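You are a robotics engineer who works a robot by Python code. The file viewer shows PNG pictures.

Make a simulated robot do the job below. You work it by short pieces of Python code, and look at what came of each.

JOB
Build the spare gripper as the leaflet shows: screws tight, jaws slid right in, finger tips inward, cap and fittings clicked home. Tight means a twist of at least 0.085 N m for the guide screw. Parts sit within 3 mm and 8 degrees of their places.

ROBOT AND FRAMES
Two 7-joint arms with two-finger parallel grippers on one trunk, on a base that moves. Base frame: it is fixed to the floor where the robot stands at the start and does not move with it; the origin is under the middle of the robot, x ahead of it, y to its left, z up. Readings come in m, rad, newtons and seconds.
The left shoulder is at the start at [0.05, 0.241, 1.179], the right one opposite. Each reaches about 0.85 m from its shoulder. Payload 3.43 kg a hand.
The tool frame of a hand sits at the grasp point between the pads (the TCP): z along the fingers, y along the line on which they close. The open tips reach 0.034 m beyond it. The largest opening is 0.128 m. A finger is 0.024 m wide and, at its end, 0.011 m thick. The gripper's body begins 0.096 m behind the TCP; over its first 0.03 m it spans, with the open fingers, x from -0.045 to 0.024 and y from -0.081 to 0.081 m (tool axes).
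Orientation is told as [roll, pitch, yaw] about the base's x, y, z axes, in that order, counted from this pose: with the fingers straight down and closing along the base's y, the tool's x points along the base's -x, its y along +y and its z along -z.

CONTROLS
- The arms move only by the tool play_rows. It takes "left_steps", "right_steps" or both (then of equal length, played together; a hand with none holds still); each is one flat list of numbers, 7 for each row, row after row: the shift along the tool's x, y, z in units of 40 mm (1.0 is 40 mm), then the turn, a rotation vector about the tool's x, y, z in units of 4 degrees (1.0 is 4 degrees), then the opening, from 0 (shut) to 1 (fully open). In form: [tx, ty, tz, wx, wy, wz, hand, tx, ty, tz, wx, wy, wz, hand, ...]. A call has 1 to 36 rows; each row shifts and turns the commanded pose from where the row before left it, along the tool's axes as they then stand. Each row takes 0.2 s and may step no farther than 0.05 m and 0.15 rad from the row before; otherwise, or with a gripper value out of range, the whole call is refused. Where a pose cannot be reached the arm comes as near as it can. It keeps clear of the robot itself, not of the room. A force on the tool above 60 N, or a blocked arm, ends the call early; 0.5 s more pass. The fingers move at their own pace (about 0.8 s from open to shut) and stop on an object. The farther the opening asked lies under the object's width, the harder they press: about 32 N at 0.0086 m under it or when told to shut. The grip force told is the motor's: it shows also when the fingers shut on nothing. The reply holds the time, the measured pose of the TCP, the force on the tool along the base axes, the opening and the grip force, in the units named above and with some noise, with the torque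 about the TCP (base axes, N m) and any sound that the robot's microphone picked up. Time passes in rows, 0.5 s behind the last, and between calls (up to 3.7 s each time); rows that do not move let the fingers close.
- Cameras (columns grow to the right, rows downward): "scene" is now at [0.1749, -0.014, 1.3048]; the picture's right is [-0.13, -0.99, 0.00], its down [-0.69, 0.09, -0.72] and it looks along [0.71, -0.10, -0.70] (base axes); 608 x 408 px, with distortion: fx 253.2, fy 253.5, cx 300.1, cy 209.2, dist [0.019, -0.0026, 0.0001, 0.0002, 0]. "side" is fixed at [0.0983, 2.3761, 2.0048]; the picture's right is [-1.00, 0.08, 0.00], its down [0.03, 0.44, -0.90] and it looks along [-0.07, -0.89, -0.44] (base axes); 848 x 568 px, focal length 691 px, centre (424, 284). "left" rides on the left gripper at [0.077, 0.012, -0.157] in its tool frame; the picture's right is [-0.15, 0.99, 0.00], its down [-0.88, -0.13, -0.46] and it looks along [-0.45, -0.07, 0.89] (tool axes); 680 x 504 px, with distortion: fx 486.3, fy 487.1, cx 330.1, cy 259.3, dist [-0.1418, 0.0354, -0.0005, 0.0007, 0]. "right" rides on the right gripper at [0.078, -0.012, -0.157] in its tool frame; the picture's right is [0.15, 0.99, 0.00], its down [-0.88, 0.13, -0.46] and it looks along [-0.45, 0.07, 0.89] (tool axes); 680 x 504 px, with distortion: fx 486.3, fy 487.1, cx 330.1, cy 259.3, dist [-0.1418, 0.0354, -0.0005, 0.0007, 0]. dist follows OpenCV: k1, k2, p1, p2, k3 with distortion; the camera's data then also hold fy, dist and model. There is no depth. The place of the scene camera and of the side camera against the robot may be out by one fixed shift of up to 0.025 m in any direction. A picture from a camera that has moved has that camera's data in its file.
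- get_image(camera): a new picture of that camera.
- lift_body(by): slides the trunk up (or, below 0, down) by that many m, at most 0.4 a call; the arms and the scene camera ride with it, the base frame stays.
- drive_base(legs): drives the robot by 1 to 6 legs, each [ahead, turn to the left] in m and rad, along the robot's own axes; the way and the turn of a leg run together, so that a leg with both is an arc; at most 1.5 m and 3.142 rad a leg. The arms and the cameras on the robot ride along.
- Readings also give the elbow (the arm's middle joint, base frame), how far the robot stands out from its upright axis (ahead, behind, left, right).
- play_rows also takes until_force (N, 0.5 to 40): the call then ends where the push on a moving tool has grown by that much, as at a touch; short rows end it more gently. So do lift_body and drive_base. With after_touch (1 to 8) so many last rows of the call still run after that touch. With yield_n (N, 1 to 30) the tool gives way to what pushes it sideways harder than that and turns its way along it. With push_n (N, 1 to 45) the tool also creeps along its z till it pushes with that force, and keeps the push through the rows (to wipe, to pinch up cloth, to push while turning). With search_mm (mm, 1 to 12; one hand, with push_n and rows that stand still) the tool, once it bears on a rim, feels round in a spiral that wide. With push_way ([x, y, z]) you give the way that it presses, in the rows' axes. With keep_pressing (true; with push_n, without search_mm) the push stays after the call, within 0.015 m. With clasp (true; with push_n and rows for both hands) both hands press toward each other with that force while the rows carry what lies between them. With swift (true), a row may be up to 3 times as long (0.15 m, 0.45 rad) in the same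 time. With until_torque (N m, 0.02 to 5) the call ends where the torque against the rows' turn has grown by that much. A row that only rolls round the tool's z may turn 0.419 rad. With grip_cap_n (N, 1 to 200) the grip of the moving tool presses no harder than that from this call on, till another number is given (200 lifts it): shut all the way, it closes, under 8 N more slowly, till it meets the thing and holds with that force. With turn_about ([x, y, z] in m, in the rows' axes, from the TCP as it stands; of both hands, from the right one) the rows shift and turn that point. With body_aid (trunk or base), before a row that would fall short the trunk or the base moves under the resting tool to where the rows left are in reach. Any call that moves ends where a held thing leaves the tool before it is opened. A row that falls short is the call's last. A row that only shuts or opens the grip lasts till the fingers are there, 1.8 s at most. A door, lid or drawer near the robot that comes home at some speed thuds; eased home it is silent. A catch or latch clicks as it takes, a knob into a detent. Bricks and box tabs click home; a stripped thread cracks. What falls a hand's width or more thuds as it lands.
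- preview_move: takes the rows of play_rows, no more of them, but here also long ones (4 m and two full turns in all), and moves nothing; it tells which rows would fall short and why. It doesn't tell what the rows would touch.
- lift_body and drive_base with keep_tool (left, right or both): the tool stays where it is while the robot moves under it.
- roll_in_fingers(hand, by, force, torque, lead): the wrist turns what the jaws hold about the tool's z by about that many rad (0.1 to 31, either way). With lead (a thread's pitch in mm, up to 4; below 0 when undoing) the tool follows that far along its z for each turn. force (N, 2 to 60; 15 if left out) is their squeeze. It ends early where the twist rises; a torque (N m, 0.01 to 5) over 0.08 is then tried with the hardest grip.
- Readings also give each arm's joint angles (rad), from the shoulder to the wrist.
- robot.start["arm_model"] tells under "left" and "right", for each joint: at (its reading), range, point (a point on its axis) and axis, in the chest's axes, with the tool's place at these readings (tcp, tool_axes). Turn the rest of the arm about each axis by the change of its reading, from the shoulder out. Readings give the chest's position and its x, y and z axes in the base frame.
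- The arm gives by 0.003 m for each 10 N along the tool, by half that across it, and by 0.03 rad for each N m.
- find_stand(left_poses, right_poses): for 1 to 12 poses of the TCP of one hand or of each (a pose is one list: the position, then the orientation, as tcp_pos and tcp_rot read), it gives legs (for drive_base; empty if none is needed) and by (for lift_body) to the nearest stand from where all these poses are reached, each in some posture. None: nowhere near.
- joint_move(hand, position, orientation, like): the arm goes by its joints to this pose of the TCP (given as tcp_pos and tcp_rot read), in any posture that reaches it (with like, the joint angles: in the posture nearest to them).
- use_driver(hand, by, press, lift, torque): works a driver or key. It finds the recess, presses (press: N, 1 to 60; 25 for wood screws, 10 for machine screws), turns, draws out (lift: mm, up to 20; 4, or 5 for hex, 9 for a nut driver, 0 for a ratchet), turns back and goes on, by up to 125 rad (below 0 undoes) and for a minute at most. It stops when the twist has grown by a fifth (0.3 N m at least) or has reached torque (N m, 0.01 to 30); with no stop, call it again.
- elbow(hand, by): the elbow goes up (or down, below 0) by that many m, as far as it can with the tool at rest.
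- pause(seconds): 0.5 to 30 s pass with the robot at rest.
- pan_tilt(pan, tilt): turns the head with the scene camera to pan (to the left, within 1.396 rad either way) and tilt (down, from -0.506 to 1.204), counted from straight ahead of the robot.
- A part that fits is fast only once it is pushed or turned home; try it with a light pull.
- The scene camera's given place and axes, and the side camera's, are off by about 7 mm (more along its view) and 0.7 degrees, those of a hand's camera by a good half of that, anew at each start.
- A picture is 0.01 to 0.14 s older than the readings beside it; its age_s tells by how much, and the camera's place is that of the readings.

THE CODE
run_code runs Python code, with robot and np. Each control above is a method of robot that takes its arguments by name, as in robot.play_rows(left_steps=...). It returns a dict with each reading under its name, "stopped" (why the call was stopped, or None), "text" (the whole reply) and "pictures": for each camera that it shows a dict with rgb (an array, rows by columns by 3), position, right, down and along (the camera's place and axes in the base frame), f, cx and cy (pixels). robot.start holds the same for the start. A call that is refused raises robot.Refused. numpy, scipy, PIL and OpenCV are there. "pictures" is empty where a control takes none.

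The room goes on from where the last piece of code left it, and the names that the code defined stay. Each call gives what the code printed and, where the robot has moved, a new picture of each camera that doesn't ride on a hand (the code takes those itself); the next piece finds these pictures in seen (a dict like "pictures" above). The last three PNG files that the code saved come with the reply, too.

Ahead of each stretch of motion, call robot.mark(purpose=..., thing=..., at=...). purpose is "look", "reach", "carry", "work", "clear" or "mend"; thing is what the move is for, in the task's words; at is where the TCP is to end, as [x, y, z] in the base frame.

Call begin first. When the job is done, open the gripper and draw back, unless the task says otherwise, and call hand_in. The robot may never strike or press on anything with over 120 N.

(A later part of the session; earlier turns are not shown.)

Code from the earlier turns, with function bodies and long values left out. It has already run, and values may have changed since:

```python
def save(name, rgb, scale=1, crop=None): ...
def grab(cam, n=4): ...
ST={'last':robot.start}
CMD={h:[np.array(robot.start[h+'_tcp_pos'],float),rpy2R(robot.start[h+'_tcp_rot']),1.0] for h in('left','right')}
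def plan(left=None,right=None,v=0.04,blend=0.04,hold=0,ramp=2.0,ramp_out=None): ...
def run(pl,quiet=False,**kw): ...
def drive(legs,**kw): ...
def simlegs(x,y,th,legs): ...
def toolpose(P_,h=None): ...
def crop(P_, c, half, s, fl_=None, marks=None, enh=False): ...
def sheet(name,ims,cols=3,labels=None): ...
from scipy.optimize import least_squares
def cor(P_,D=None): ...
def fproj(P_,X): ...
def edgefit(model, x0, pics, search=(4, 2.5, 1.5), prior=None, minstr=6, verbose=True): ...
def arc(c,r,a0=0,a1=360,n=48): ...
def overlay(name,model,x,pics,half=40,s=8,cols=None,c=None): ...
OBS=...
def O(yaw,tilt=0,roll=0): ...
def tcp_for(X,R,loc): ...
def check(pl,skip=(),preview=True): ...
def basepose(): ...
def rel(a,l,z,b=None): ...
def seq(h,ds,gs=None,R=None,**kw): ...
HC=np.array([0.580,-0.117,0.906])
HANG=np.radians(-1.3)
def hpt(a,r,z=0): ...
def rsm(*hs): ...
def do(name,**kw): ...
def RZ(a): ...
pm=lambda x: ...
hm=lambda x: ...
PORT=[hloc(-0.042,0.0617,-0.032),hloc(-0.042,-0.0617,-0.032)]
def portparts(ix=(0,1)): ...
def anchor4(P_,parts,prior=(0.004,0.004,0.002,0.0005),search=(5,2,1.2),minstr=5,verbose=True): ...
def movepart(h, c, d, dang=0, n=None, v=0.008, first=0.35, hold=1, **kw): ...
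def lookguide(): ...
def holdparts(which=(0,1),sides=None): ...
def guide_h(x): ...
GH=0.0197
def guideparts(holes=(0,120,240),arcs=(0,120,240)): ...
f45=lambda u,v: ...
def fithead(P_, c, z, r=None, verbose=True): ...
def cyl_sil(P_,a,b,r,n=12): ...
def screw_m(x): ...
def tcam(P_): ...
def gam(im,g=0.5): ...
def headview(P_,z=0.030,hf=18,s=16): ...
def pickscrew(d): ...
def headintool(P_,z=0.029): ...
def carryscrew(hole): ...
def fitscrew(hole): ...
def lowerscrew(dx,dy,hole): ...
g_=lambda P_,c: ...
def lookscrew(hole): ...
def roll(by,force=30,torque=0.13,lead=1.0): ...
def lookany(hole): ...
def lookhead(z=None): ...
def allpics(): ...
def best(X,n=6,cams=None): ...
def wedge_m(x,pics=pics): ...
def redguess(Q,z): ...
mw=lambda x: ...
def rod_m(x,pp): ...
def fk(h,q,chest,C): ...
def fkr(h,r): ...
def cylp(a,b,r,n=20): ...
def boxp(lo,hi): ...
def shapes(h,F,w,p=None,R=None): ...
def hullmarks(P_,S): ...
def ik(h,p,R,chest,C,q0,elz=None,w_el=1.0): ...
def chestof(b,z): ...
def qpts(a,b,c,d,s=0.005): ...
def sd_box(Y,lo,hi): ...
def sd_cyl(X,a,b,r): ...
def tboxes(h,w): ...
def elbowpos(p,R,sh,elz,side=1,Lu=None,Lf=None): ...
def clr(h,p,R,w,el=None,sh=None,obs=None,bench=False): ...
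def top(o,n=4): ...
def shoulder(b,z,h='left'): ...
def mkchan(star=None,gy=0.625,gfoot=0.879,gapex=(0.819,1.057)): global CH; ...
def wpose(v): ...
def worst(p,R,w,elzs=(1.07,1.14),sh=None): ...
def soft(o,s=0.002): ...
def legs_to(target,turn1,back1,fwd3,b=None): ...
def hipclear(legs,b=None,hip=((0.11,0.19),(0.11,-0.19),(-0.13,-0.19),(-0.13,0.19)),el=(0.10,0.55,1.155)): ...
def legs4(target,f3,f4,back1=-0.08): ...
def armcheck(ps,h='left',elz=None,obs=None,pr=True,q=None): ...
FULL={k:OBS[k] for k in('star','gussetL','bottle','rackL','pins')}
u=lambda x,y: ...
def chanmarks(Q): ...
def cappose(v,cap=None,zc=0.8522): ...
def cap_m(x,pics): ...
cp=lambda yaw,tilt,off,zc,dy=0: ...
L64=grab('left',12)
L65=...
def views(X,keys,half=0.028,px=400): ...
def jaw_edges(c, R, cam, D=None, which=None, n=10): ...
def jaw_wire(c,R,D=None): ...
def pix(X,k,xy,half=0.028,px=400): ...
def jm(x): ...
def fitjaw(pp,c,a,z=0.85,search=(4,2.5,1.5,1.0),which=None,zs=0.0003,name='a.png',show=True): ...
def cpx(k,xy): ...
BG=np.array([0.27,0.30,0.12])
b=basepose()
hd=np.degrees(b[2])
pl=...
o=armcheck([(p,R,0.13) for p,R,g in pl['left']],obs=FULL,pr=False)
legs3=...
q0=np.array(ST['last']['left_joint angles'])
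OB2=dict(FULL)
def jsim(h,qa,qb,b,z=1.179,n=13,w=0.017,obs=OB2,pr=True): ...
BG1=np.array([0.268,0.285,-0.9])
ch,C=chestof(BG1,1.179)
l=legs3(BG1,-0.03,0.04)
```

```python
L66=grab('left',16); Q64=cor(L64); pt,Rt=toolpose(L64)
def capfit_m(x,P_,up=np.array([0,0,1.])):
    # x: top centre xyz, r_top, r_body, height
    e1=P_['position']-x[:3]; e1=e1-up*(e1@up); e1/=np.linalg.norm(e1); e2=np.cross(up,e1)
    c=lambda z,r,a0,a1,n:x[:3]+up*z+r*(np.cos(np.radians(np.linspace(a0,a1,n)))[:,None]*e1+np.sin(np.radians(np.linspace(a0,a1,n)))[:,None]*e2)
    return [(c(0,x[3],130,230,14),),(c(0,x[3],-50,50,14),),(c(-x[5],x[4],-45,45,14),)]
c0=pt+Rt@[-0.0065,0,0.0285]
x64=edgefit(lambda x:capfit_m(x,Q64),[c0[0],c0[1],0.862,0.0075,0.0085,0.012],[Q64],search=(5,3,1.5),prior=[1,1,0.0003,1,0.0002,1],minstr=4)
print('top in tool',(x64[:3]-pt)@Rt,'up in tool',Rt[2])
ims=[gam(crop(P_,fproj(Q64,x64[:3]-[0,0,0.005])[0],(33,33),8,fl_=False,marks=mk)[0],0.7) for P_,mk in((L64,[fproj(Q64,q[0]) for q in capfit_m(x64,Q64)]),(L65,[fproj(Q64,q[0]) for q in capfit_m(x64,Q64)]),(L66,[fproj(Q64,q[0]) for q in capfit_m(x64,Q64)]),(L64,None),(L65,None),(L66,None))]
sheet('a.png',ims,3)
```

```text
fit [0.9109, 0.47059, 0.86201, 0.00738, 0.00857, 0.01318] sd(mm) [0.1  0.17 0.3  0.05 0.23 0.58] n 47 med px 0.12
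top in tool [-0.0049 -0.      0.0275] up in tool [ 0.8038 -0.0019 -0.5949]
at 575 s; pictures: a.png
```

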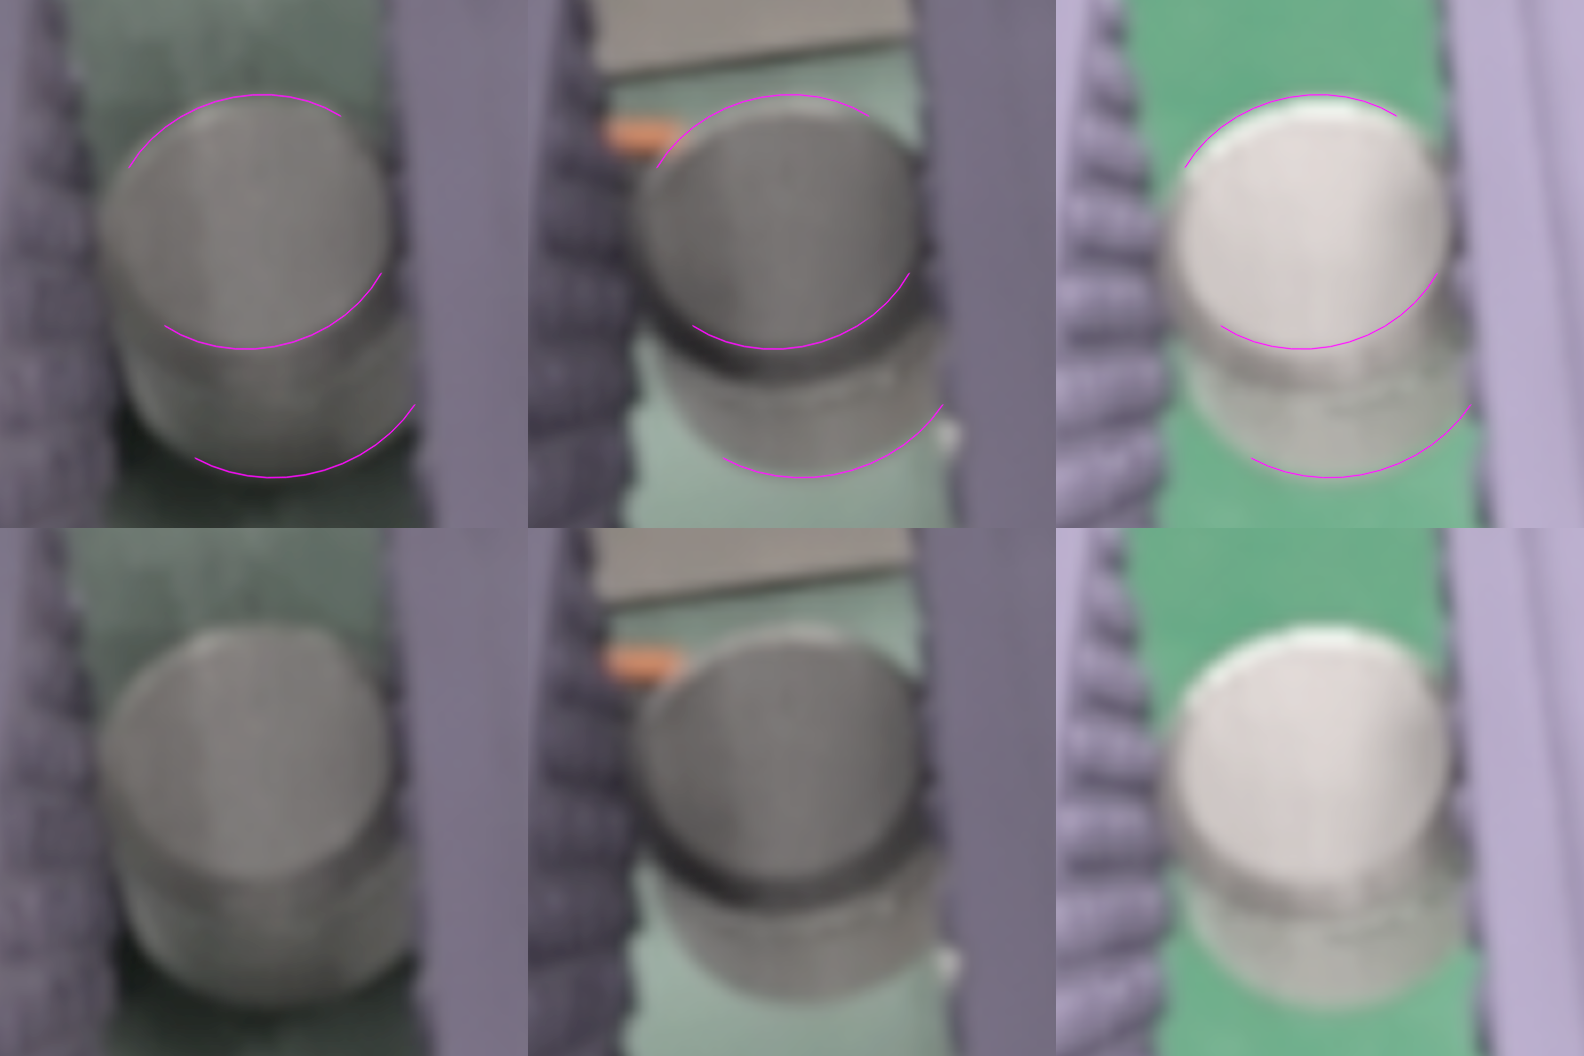

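```python
CB=np.array([-0.015,0,0.0341]); CUP=np.array([0.8038,-0.0019,-0.5949])
rsm('left','right')
Rc=O(95,53.5); pc=tcp_for(HC+[0,0,0.0455],Rc,CB); print(pc)
robot.mark(purpose='carry',thing='cap',at=(pc-[0,0,0.016]).round(4).tolist())
pl=plan(left=[(np.array([0.53,-0.085,1.06]),O(72,55),0),(pc+[0,0,0.03],Rc,0),(pc,Rc,0)],
        right=[(np.array([0.15,-0.24,0.98]),O(170,66),0.3),(np.array([0.36,-0.17,0.955]),O(184,72),0.3),(np.array([0.445,-0.135,0.945]),O(186,72),0.3)],v=0.04,blend=0.05)
d=[np.linalg.norm(a[0]-b_[0]) for a,b_ in zip(pl['left'],pl['right'])]; print(np.round(d,2))
o=armcheck([(p,R,0.13) for p,R,g in pl['left']],obs=OB2,pr=False); print([x[3][0] for x in o][::2],o[-1])
if check(pl):
    r=run(pl); print(r['left_elbow'],r['right_elbow'],r['left_joint angles'],r['right_joint angles'])
    L67=grab('left',12); R67=grab('right',12)
    save('a.png',np.hstack([L67['rgb'],R67['rgb']]),1.2)
```

```text
[ 0.5784 -0.0986  0.9838]
[0.56 0.54 0.52 0.5  0.48 0.46 0.44 0.43 0.41 0.4  0.37 0.34 0.31 0.28 0.25 0.22 0.19 0.15 0.14]
[('elbow/star', 154.3), ('elbow/star', 145.8), ('elbow/star', 139.7), ('tip-/rod', 131.1), ('tip-/rod', 108.9), ('tip-/rod', 89.0), ('tip-/rod', 69.4), ('tip-/rod', 51.2), ('tip-/rod', 28.8), ('tip-/rod', 7.4)] (18, 0.0, [0.76, 0.231, 1.301], [('tip-/rod', 7.4), ('tip+/rod', 7.5), ('fin+/rod', 29.8)], [-1.01, 2.51, 0.74, 2.32, -2.74, 0.88, 1.93])
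left 19 rows; min clearance [(7.0, 'rod', 4, 18), (12.5, 'rod', 4, 17), (28.7, 'rod', 4, 16)]
right 19 rows; min clearance [(74.4, 'housing', 7, 18), (83.0, 'housing', 7, 17), (999, '', 0, 0)]
every row is in reach
left pos [ 0.5793 -0.0973  0.984 ] rpy [ 0.1 53.3 94.9] err mm [0.9 1.3 0.2] F [0.4, -0.4, -0.8] T [-0.02, 0.02, 0.03] w 0.0159 gf 22.4
right pos [ 0.444  -0.1332  0.945 ] rpy [  -0.3   71.9 -174.6] err mm [-1.   1.8  0. ] F [-0.1, -0.2, 0.2] T [-0.01, 0.01, 0.02] w 0.0384 gf 0.1
  t 578.9 stopped: None | base [0.268, 0.3003, -1.127] chest z 1.1784 ["left joints allow a turn about the tool's z of: [1.745, -4.363]", "right joints allow a turn about the tool's z of: [6.109, -2.094]", 'stops so far: 3']
[0.7596, 0.2327, 1.303] [-0.0587, -0.129, 1.1327] [-1.007, 2.503, 0.738, 2.325, 0.398, -0.881, -1.216] [1.375, 0.923, -1.869, 1.939, 0.119, 0.14, -2.023]
at 579 s; pictures: scene, side, a.png
```

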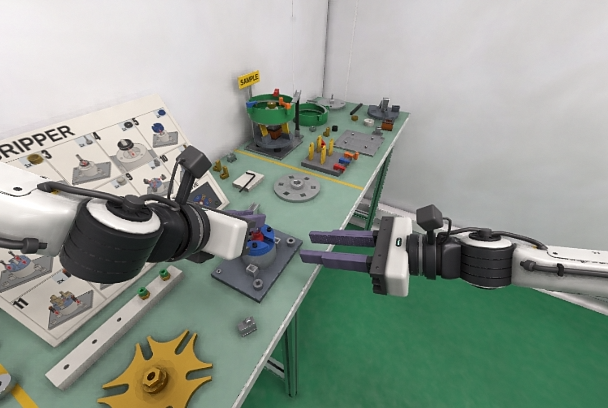

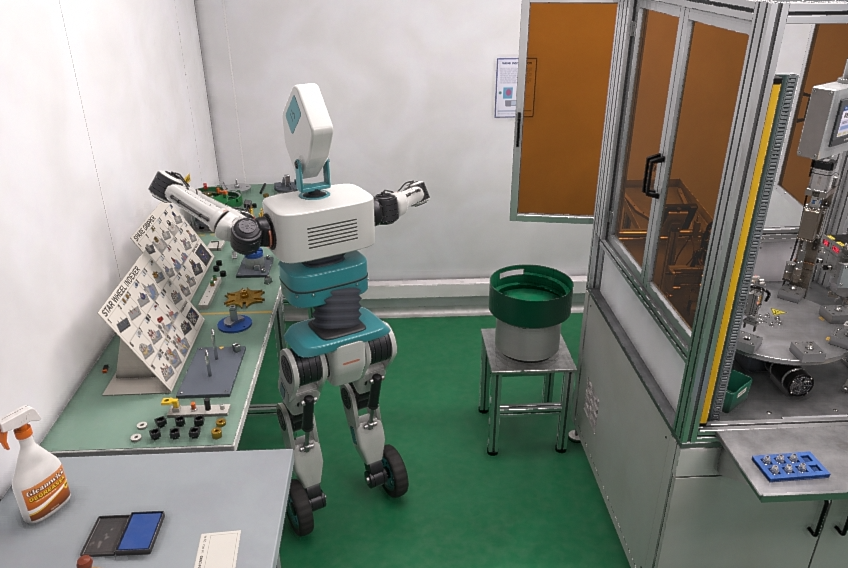

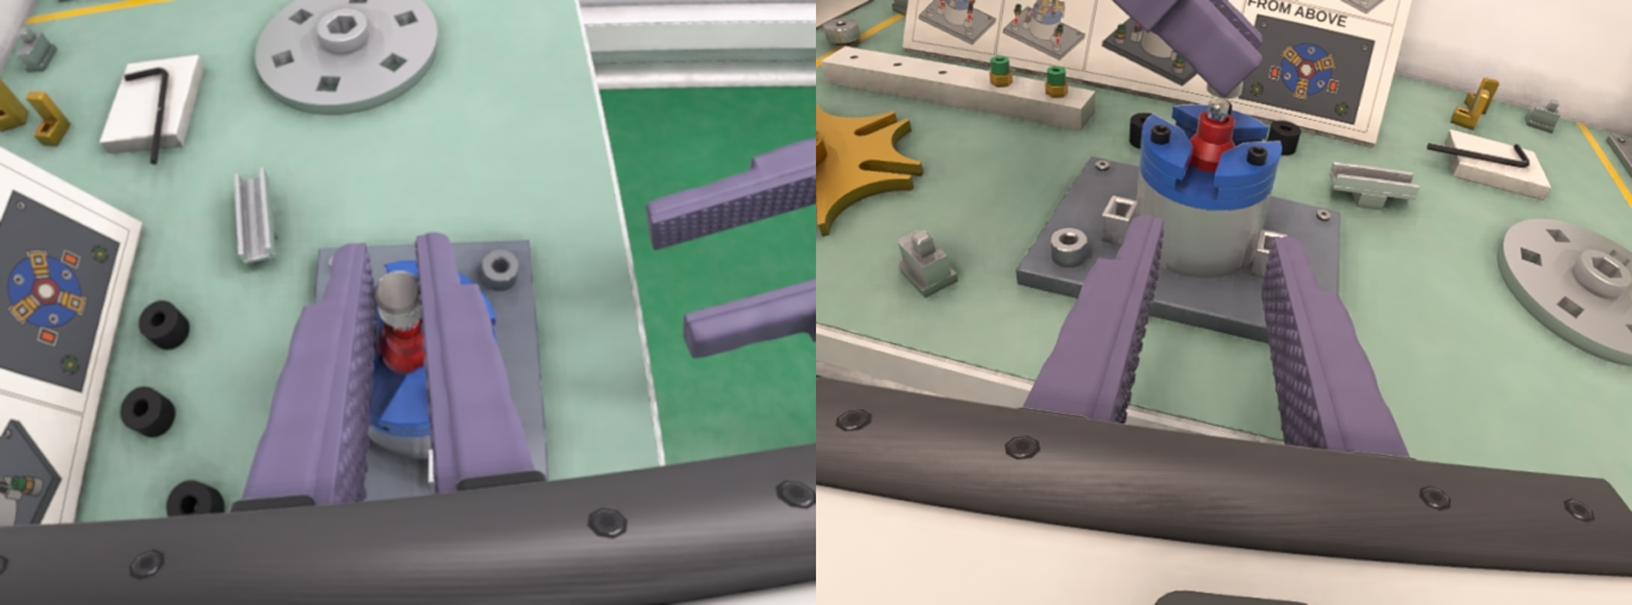

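```python
def headparts(P_,which=(0,120,240)):
    out=[]
    for a in which:
        c=hpt(a,0.028,GH+0.0055); v=c[:2]-P_['position'][:2]; an=np.degrees(np.arctan2(v[1],v[0])); out.append((arc(c-[0,0,0.0055],0.0045,an+120,an+240,10),))
    return out
rp=[(arc(PORT[0],0.0094,-90,90,n=20),),(arc(HC+[0,0,GH],0.0358,85,110,10),),(arc(HC+[0,0,GH],0.0358,250,275,10),)]+holdparts((0,))+[(q,) for q in cyl_sil(cor(R67),HC+[0,0,-0.012],HC+[0,0,0.012],0.036)]+headparts(cor(R67),(120,240))+[(arc(HC,0.036,130,230,30),)]
AR=anchor4(R67,rp,prior=(0.004,0.004,0.003,0.0002),search=(5,3,1.2))
lp=[(arc(PORT[1],0.0094,n=30),),(arc(HC+[0,0,GH],0.0358,200,275,20),),(arc(HC+[0,0,GH],0.0358,78,100,10),)]
AL=anchor4(L67,lp,prior=(0.004,0.004,0.001,0.0002),search=(5,3,1.2))
cb=AL['tool'][0]+AL['tool'][1]@CB; print('cap bottom',(cb-HC)*1e3)
def rodmarks(P_,cb): return [fproj(P_,q) for q in cyl_sil(P_,HC+[0,0,0.029],HC+[0,0,0.039],0.005)+cyl_sil(P_,HC+[0,0,0.021],HC+[0,0,0.0286],0.0089)+cyl_sil(P_,cb,cb+[0,0,0.01],0.0086)+[arc(cb,0.0086)]]
ims=[crop(L67,fproj(AL,HC+[0,0,0.02])[0],(98,98),4,fl_=False,marks=[fproj(AL,q[0]) for q in lp])[0],crop(R67,fproj(AR,HC)[0],(98,98),4,fl_=False,marks=[fproj(AR,q[0]) for q in rp])[0]]
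ims+=[crop(L67,fproj(AL,HC+[0,0,0.04])[0],(49,49),8,fl_=False,marks=rodmarks(AL,cb),enh=True)[0],crop(R67,fproj(AR,HC+[0,0,0.04])[0],(28,28),14,fl_=False,marks=rodmarks(AR,cb),enh=True)[0]]
sheet('a.png',ims,2)
```

```text
fit [-0.00188, 0.00175, -0.0016, 0.00035] sd(mm) [0.27 0.06 0.19 0.18] n 153 med px 0.19
fit [-0.00055, 0.0009, -0.00153, -0.00011] sd(mm) [0.15 0.16 0.43 0.22] n 54 med px 0.19
cap bottom [ 0.375   0.0938 47.6156]
at 579 s; pictures: a.png
```

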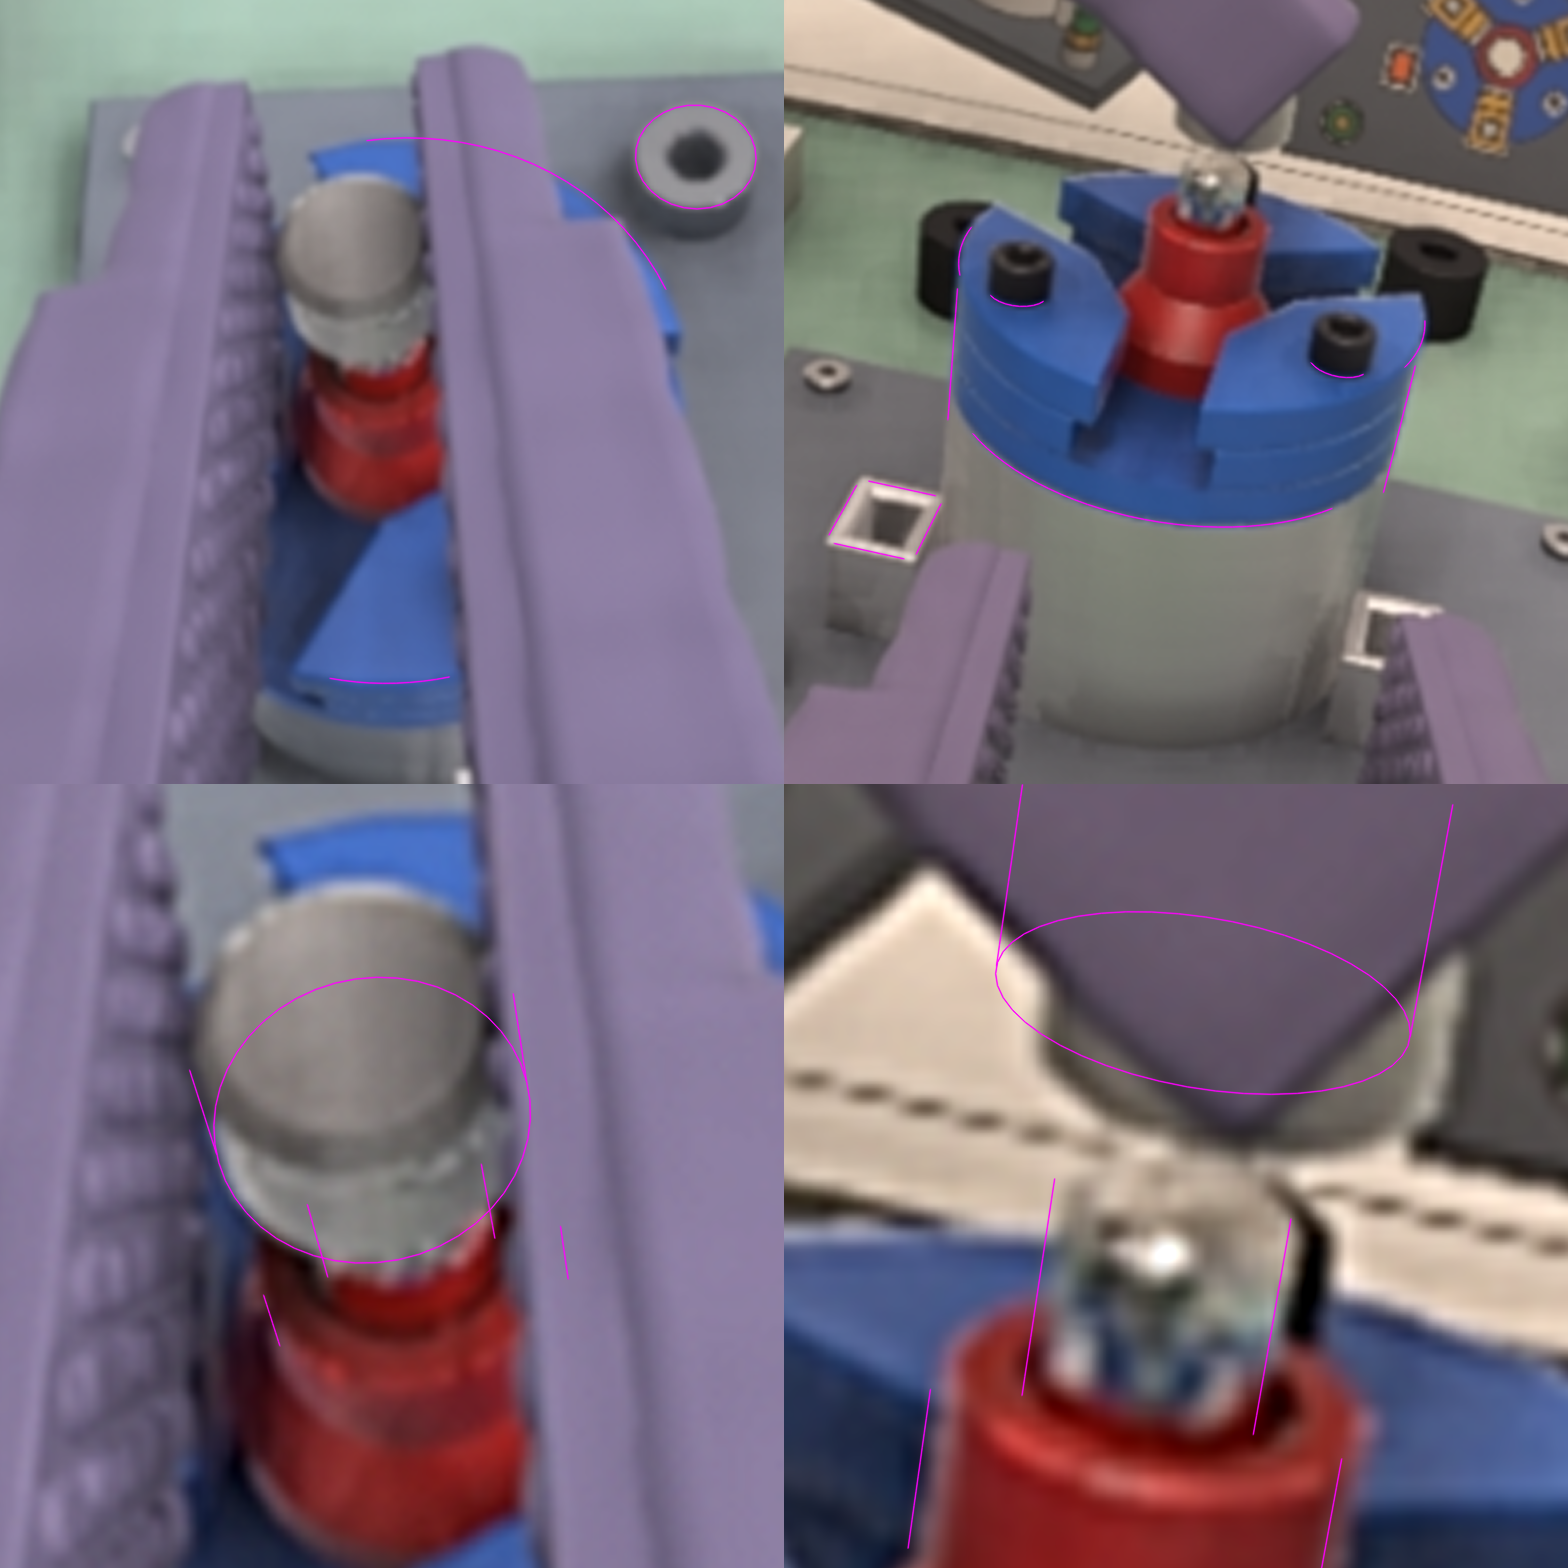

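```python
def near_arc(P_,c,r,half=50,n=14):
    v=np.array(c)[:2]-P_['position'][:2]; an=np.degrees(np.arctan2(v[1],v[0]))+180; return arc(c,r,an-half,an+half,n)
def cm(x):
    c=HC+x[:3]; s=cyl_sil(AR,c+[0,0,0.0005],c+[0,0,0.004],x[3],6); sl=cyl_sil(AR,c+[0,0,0.0003],c+[0,0,0.002],x[3],4)
    ql=[fproj(AR,q).mean(0)[0] for q in s]; L_,R_=np.argmin(ql),np.argmax(ql)
    v=c[:2]-AR['position'][:2]; an=np.degrees(np.arctan2(v[1],v[0]))+180
    return [(s[R_],[1]),(sl[L_],[1]),(arc(c,x[3],an-75,an-25,8),[1]),(arc(c,x[3],an+20,an+50,6),[1]),(near_arc(AL,c,x[3],55),[0])]
xc=edgefit(cm,[0.0002,-0.002,0.045,0.0086],[AL,AR],search=(2.5,1.5,1),prior=[1,1,1,0.0002],minstr=4)
def wm(x):
    c=HC+[x[0],x[1],0]; return [(q,[1]) for q in cyl_sil(AR,c+[0,0,0.022],c+[0,0,0.028],x[2],8)]+[(q,[1]) for q in cyl_sil(AR,c+[0,0,0.031],c+[0,0,0.037],x[3],8)]
xr=edgefit(wm,[0,-0.0003,0.0088,0.005],[AL,AR],search=(2,1.2),prior=[0.0002,1,0.001,0.0003],minstr=4)
overlay('a.png',lambda _:cm(xc)+wm(xr),None,[AL,AR],half=[45,30],s=9,c=HC+[0,0,0.04])
print('cap - rod',(xc[:2]-xr[:2])*1e3,xc[2])
```

```text
fit [0.00022, -0.00183, 0.04526, 0.00846] sd(mm) [0.26 0.08 0.15 0.09] n 30 med px 0.12
fit [0.0, -0.00065, 0.00922, 0.00486] sd(mm) [0.2  0.06 0.08 0.09] n 32 med px 0.08
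cap - rod [ 0.2171 -1.1756] 0.04526450644251545
at 579 s; pictures: a.png
```

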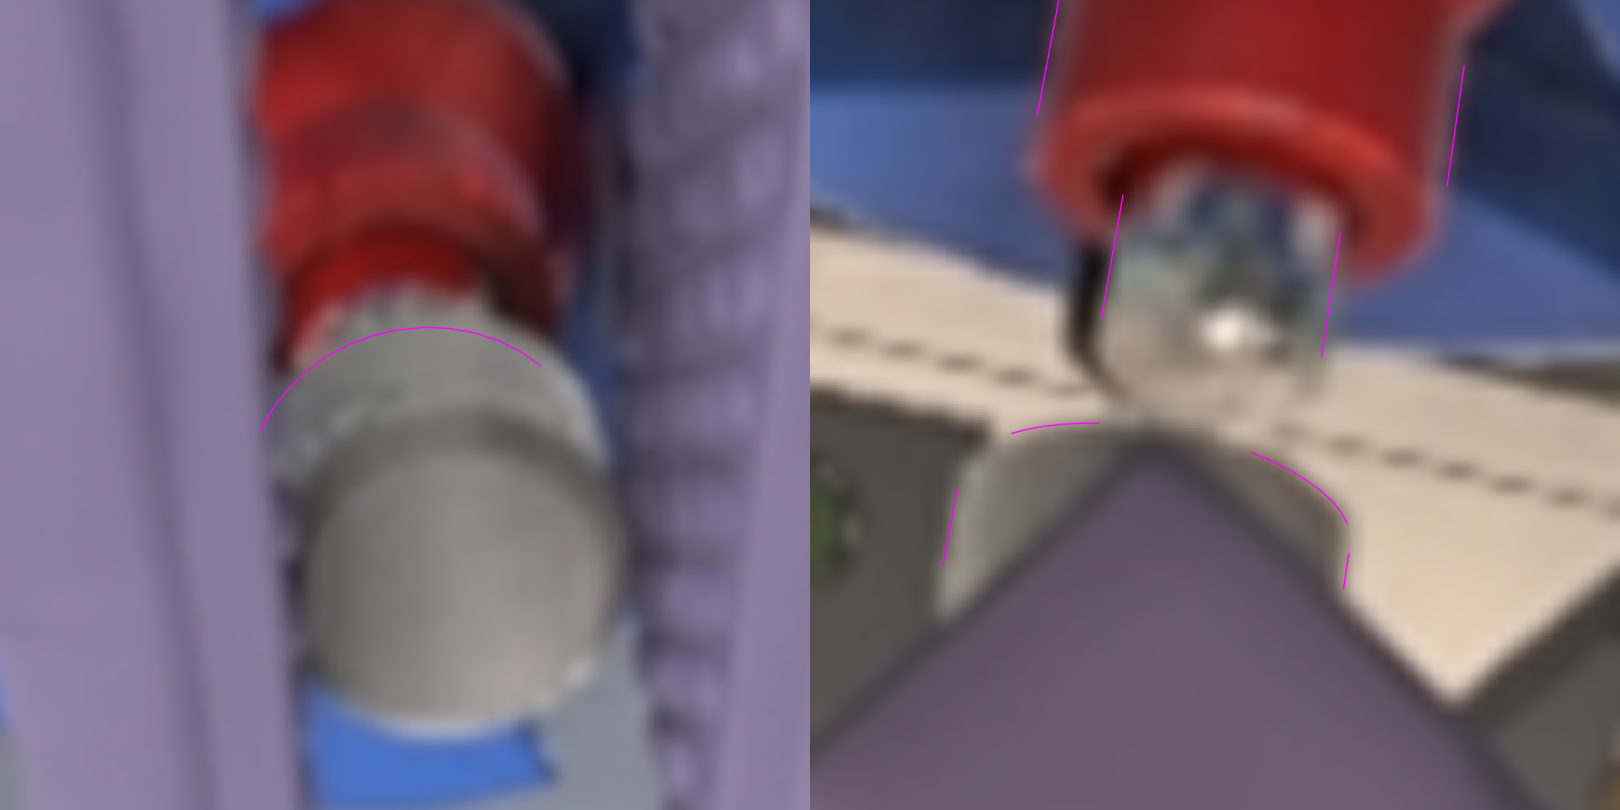

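```python
robot.mark(purpose='carry',thing='cap',at=(CMD['left'][0]+[0,0,-0.016]).round(4).tolist())
pcap0=CMD['left'][0].copy(); Rcap=CMD['left'][1].copy()
zs=[0.0015,0.0035,0.005,0.0065,0.008,0.0095,0.011,0.0125,0.014,0.0155,0.017]
r=seq('left',[(-0.0002,0.00125,-z) for z in zs],until_force=6,grip_cap_n=200)
def lookcap():
    global Lc,Rc_
    Lc=grab('left',8); Rc_=grab('right',8)
    A_=anchor4(Lc,lp,prior=(0.004,0.004,0.001,0.0002),search=(5,3,1.2),verbose=False); print('tool',(A_['tool'][0]-HC)*1e3)
    mk=[fproj(AR,near_arc(AR,HC+[0,-0.0006,z],0.0086,80)) for z in(0.029,0.034,0.039)]
    sheet('a.png',[crop(Lc,fproj(A_,HC+[0,0,0.035])[0],(49,49),8,fl_=False,enh=True)[0],crop(Rc_,fproj(AR,HC+[0,0,0.03])[0],(39,39),10,fl_=False,enh=True,marks=mk)[0]],2)
lookcap()
```

```text
left pos [ 0.5794 -0.0965  0.9719] rpy [ 0.1 53.3 94.9] err mm [1.2 0.8 5.1] F [-0.4, 0.6, 0.5] T [-0.02, 0.02, 0.01] w 0.0159 gf 22.6
  t 581.8 stopped: stopped in row 11 (left hand): the force on the tool changed by as much as was asked; the commanded pose now lies on the row's line, as far along as the tool got | base [0.2681, 0.3003, -1.127] chest z 1.1783 ["left joints allow a turn about the tool's z of: [1.92, -4.363]", 'stops so far: 3', "stopped in row 11 (left hand): the force on the tool changed by as much as was asked; the commanded pose now lies on the row's line, as far along as the tool got"]
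tool [-2.1221 19.3447 66.7311]
at 582 s; pictures: scene, side, a.png
```

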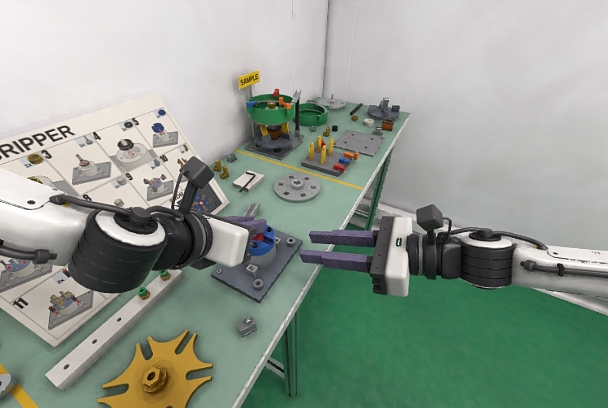

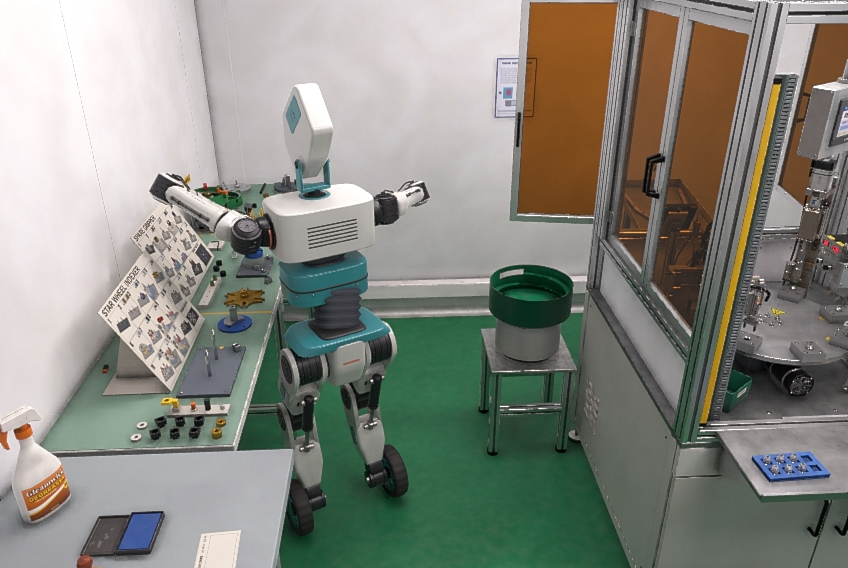

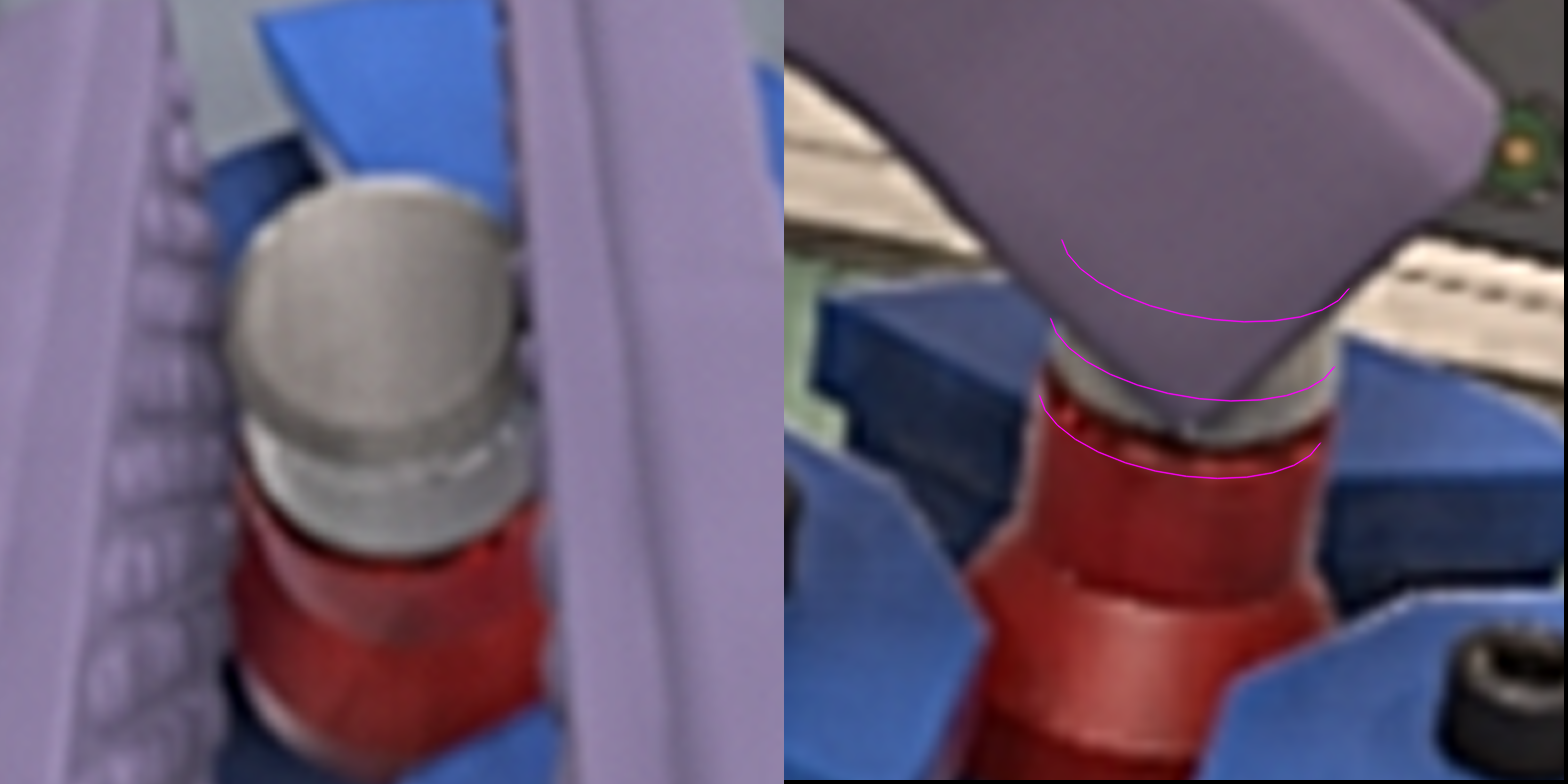

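```python
robot.mark(purpose='work',thing='cap',at=(CMD['left'][0]+[0,0,-0.003]).round(4).tolist())
CMD['left'][1]=Rcap; CMD['left'][2]=0
r=seq('left',[(0,0,-0.001*k) for k in range(1,13)],until_force=22)
print(r['text'].split('stops so far')[-1]); lookcap()
```

```text
left pos [ 0.5777 -0.0955  0.9688] rpy [-0.4 54.8 94.8] err mm [-1.7  1.   8.9] F [0.5, 4.2, 17.5] T [-0.28, -0.07, 0.04] w 0.0162 gf 23.2
  t 584.5 stopped: None | base [0.2681, 0.3003, -1.127] chest z 1.1781 ["left joints allow a turn about the tool's z of: [1.92, -4.189]", 'heard: snap', 'stops so far: 3']
: 3
tool [-2.0702 20.1846 64.9758]
at 584 s; pictures: scene, side, a.png
```

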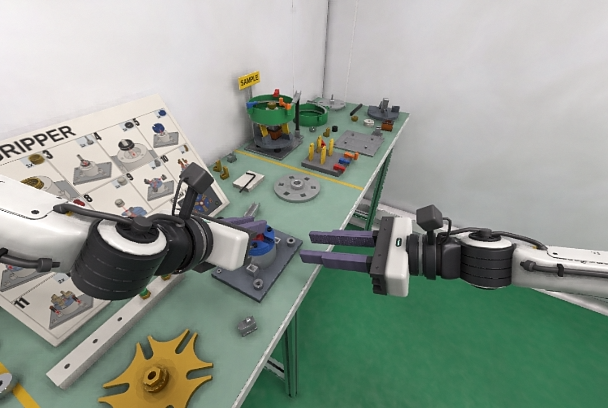

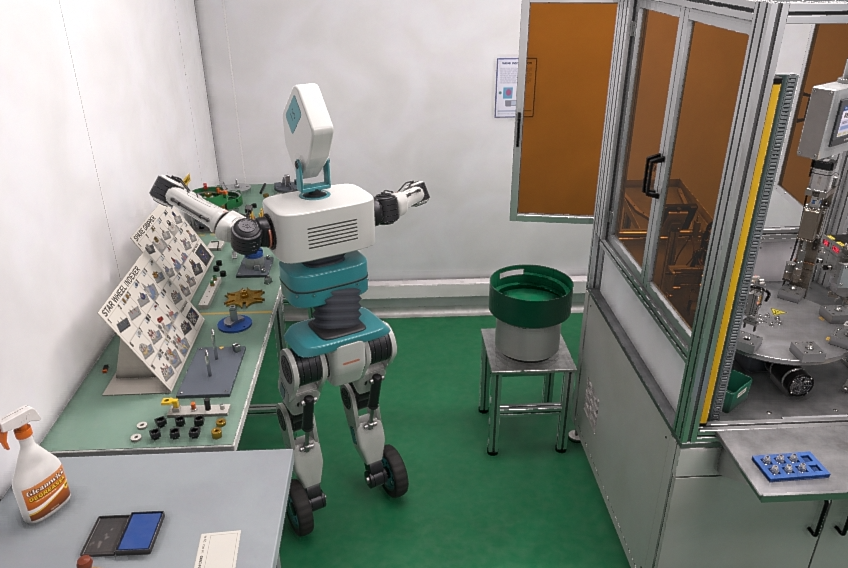

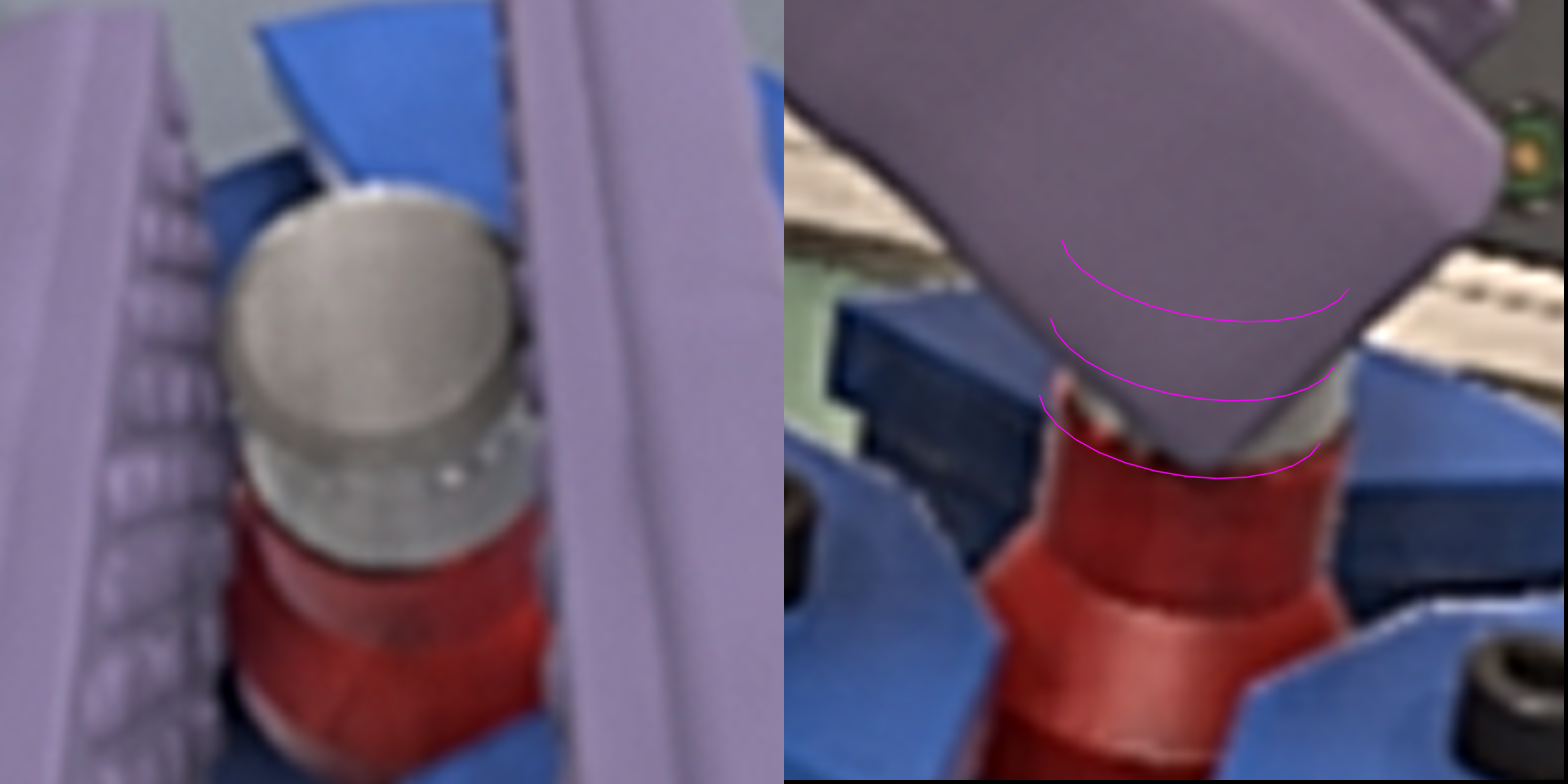

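```python
robot.mark(purpose='work',thing='cap',at=(CMD['left'][0]+[0,0,0.013]).round(4).tolist())
r=seq('left',[(0,0,z) for z in(0.004,0.008,0.011,0.0125,0.0135,0.0135,0.0135)])
print(r.get('left_mean force')); lookcap()
```

```text
left pos [ 0.579  -0.0955  0.9711] rpy [ 0.2 53.1 94.9] err mm [-0.4  1.  -2.3] F [0.4, -0.1, -6.4] T [0.08, 0.02, -0.02] w 0.0158 gf 23.2
  t 585.9 stopped: None | base [0.268, 0.3003, -1.127] chest z 1.1776 ["left joints allow a turn about the tool's z of: [1.745, -4.363]", 'stops so far: 3']
[-0.24, -0.09, -5.25]
tool [-1.7587 20.2566 66.6578]
at 586 s; pictures: scene, side, a.png
```

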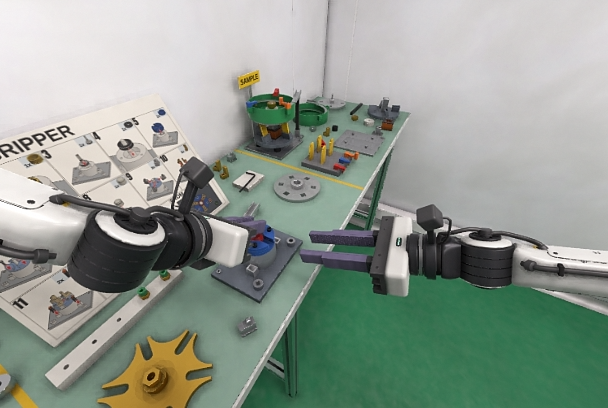

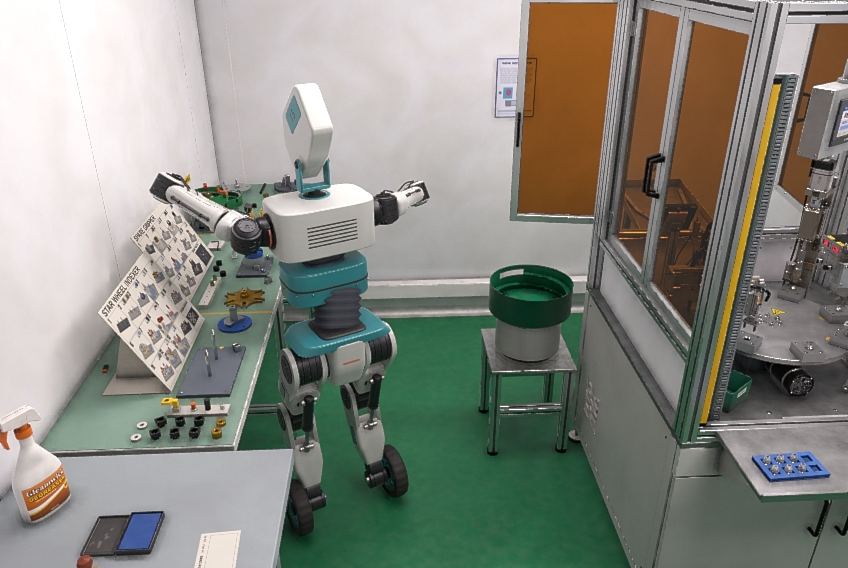

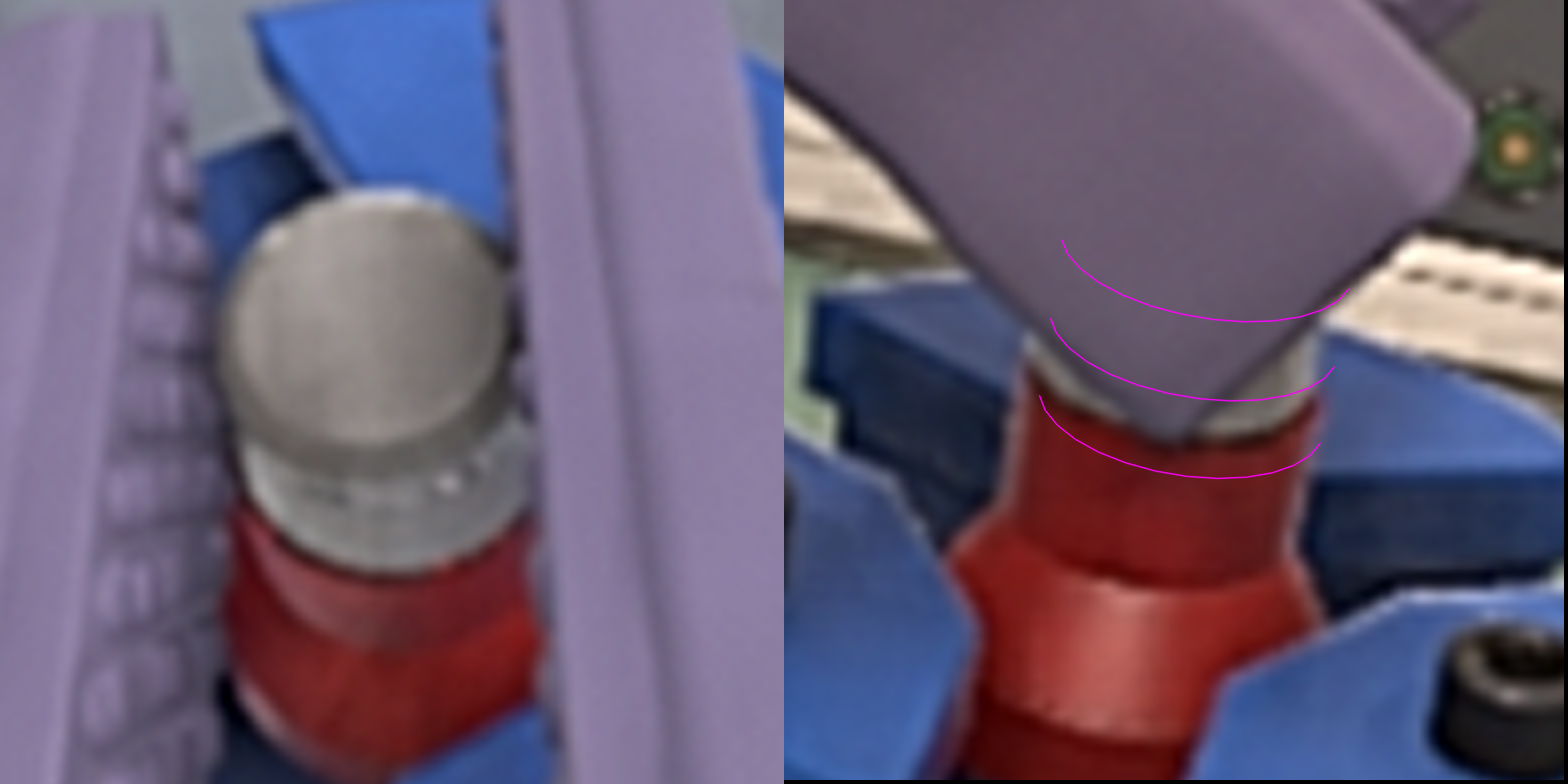

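```python
AR=anchor4(R67,rp,prior=(0.004,0.004,0.003,0.0002),search=(5,3,1.2),verbose=False)
def slotpt(a,l,z,r=None):
    r=np.sqrt(0.036**2-l*l) if r is None else r; return HC+RZ(HANG+np.radians(a))@np.array([r,l,0])+[0,0,z]
def slot_m(x,a=180):
    fl_,rf,w1,w2,l0,gt=x
    S=lambda l0_,z0,l1,z1,n=6:np.array([slotpt(a,l0+l0_+(l1-l0_)*t,z0+(z1-z0)*t) for t in np.linspace(0,1,n)])
    out=[(S(-w2+0.002,fl_,w2-0.002,fl_,12),)]
    for s in(1,-1):
        out+=[(S(s*w1,rf+0.001,s*w1,gt-0.001),),(S(s*w2,fl_+0.001,s*w2,rf-0.001,4),),(S(s*(w1+0.0005),rf,s*(w2-0.0005),rf,3),),(S(s*(w1+0.001),gt,s*(w1+0.012),gt,8),)]
    return out
xs_=edgefit(slot_m,[0.005,0.0105,0.0075,0.0107,0,GH],[AR],search=(2,1.2),minstr=2)
ims=[crop(R67,fproj(AR,slotpt(180,0,0.01))[0],(33,33),12,fl_=False,marks=mk)[0] for mk in(None,[fproj(AR,q[0]) for q in slot_m(xs_)])]
ims=[np.clip((i.astype(float)-20)*1.8,0,255).astype(np.uint8) for i in ims]; sheet('a.png',ims,2)
```

```text
fit [0.00627, 0.01041, 0.00735, 0.0104, -6e-05, 0.01972] sd(mm) [0.14 0.27 0.12 0.09 0.08 0.07] n 36 med px 0.08
at 586 s; pictures: a.png
```

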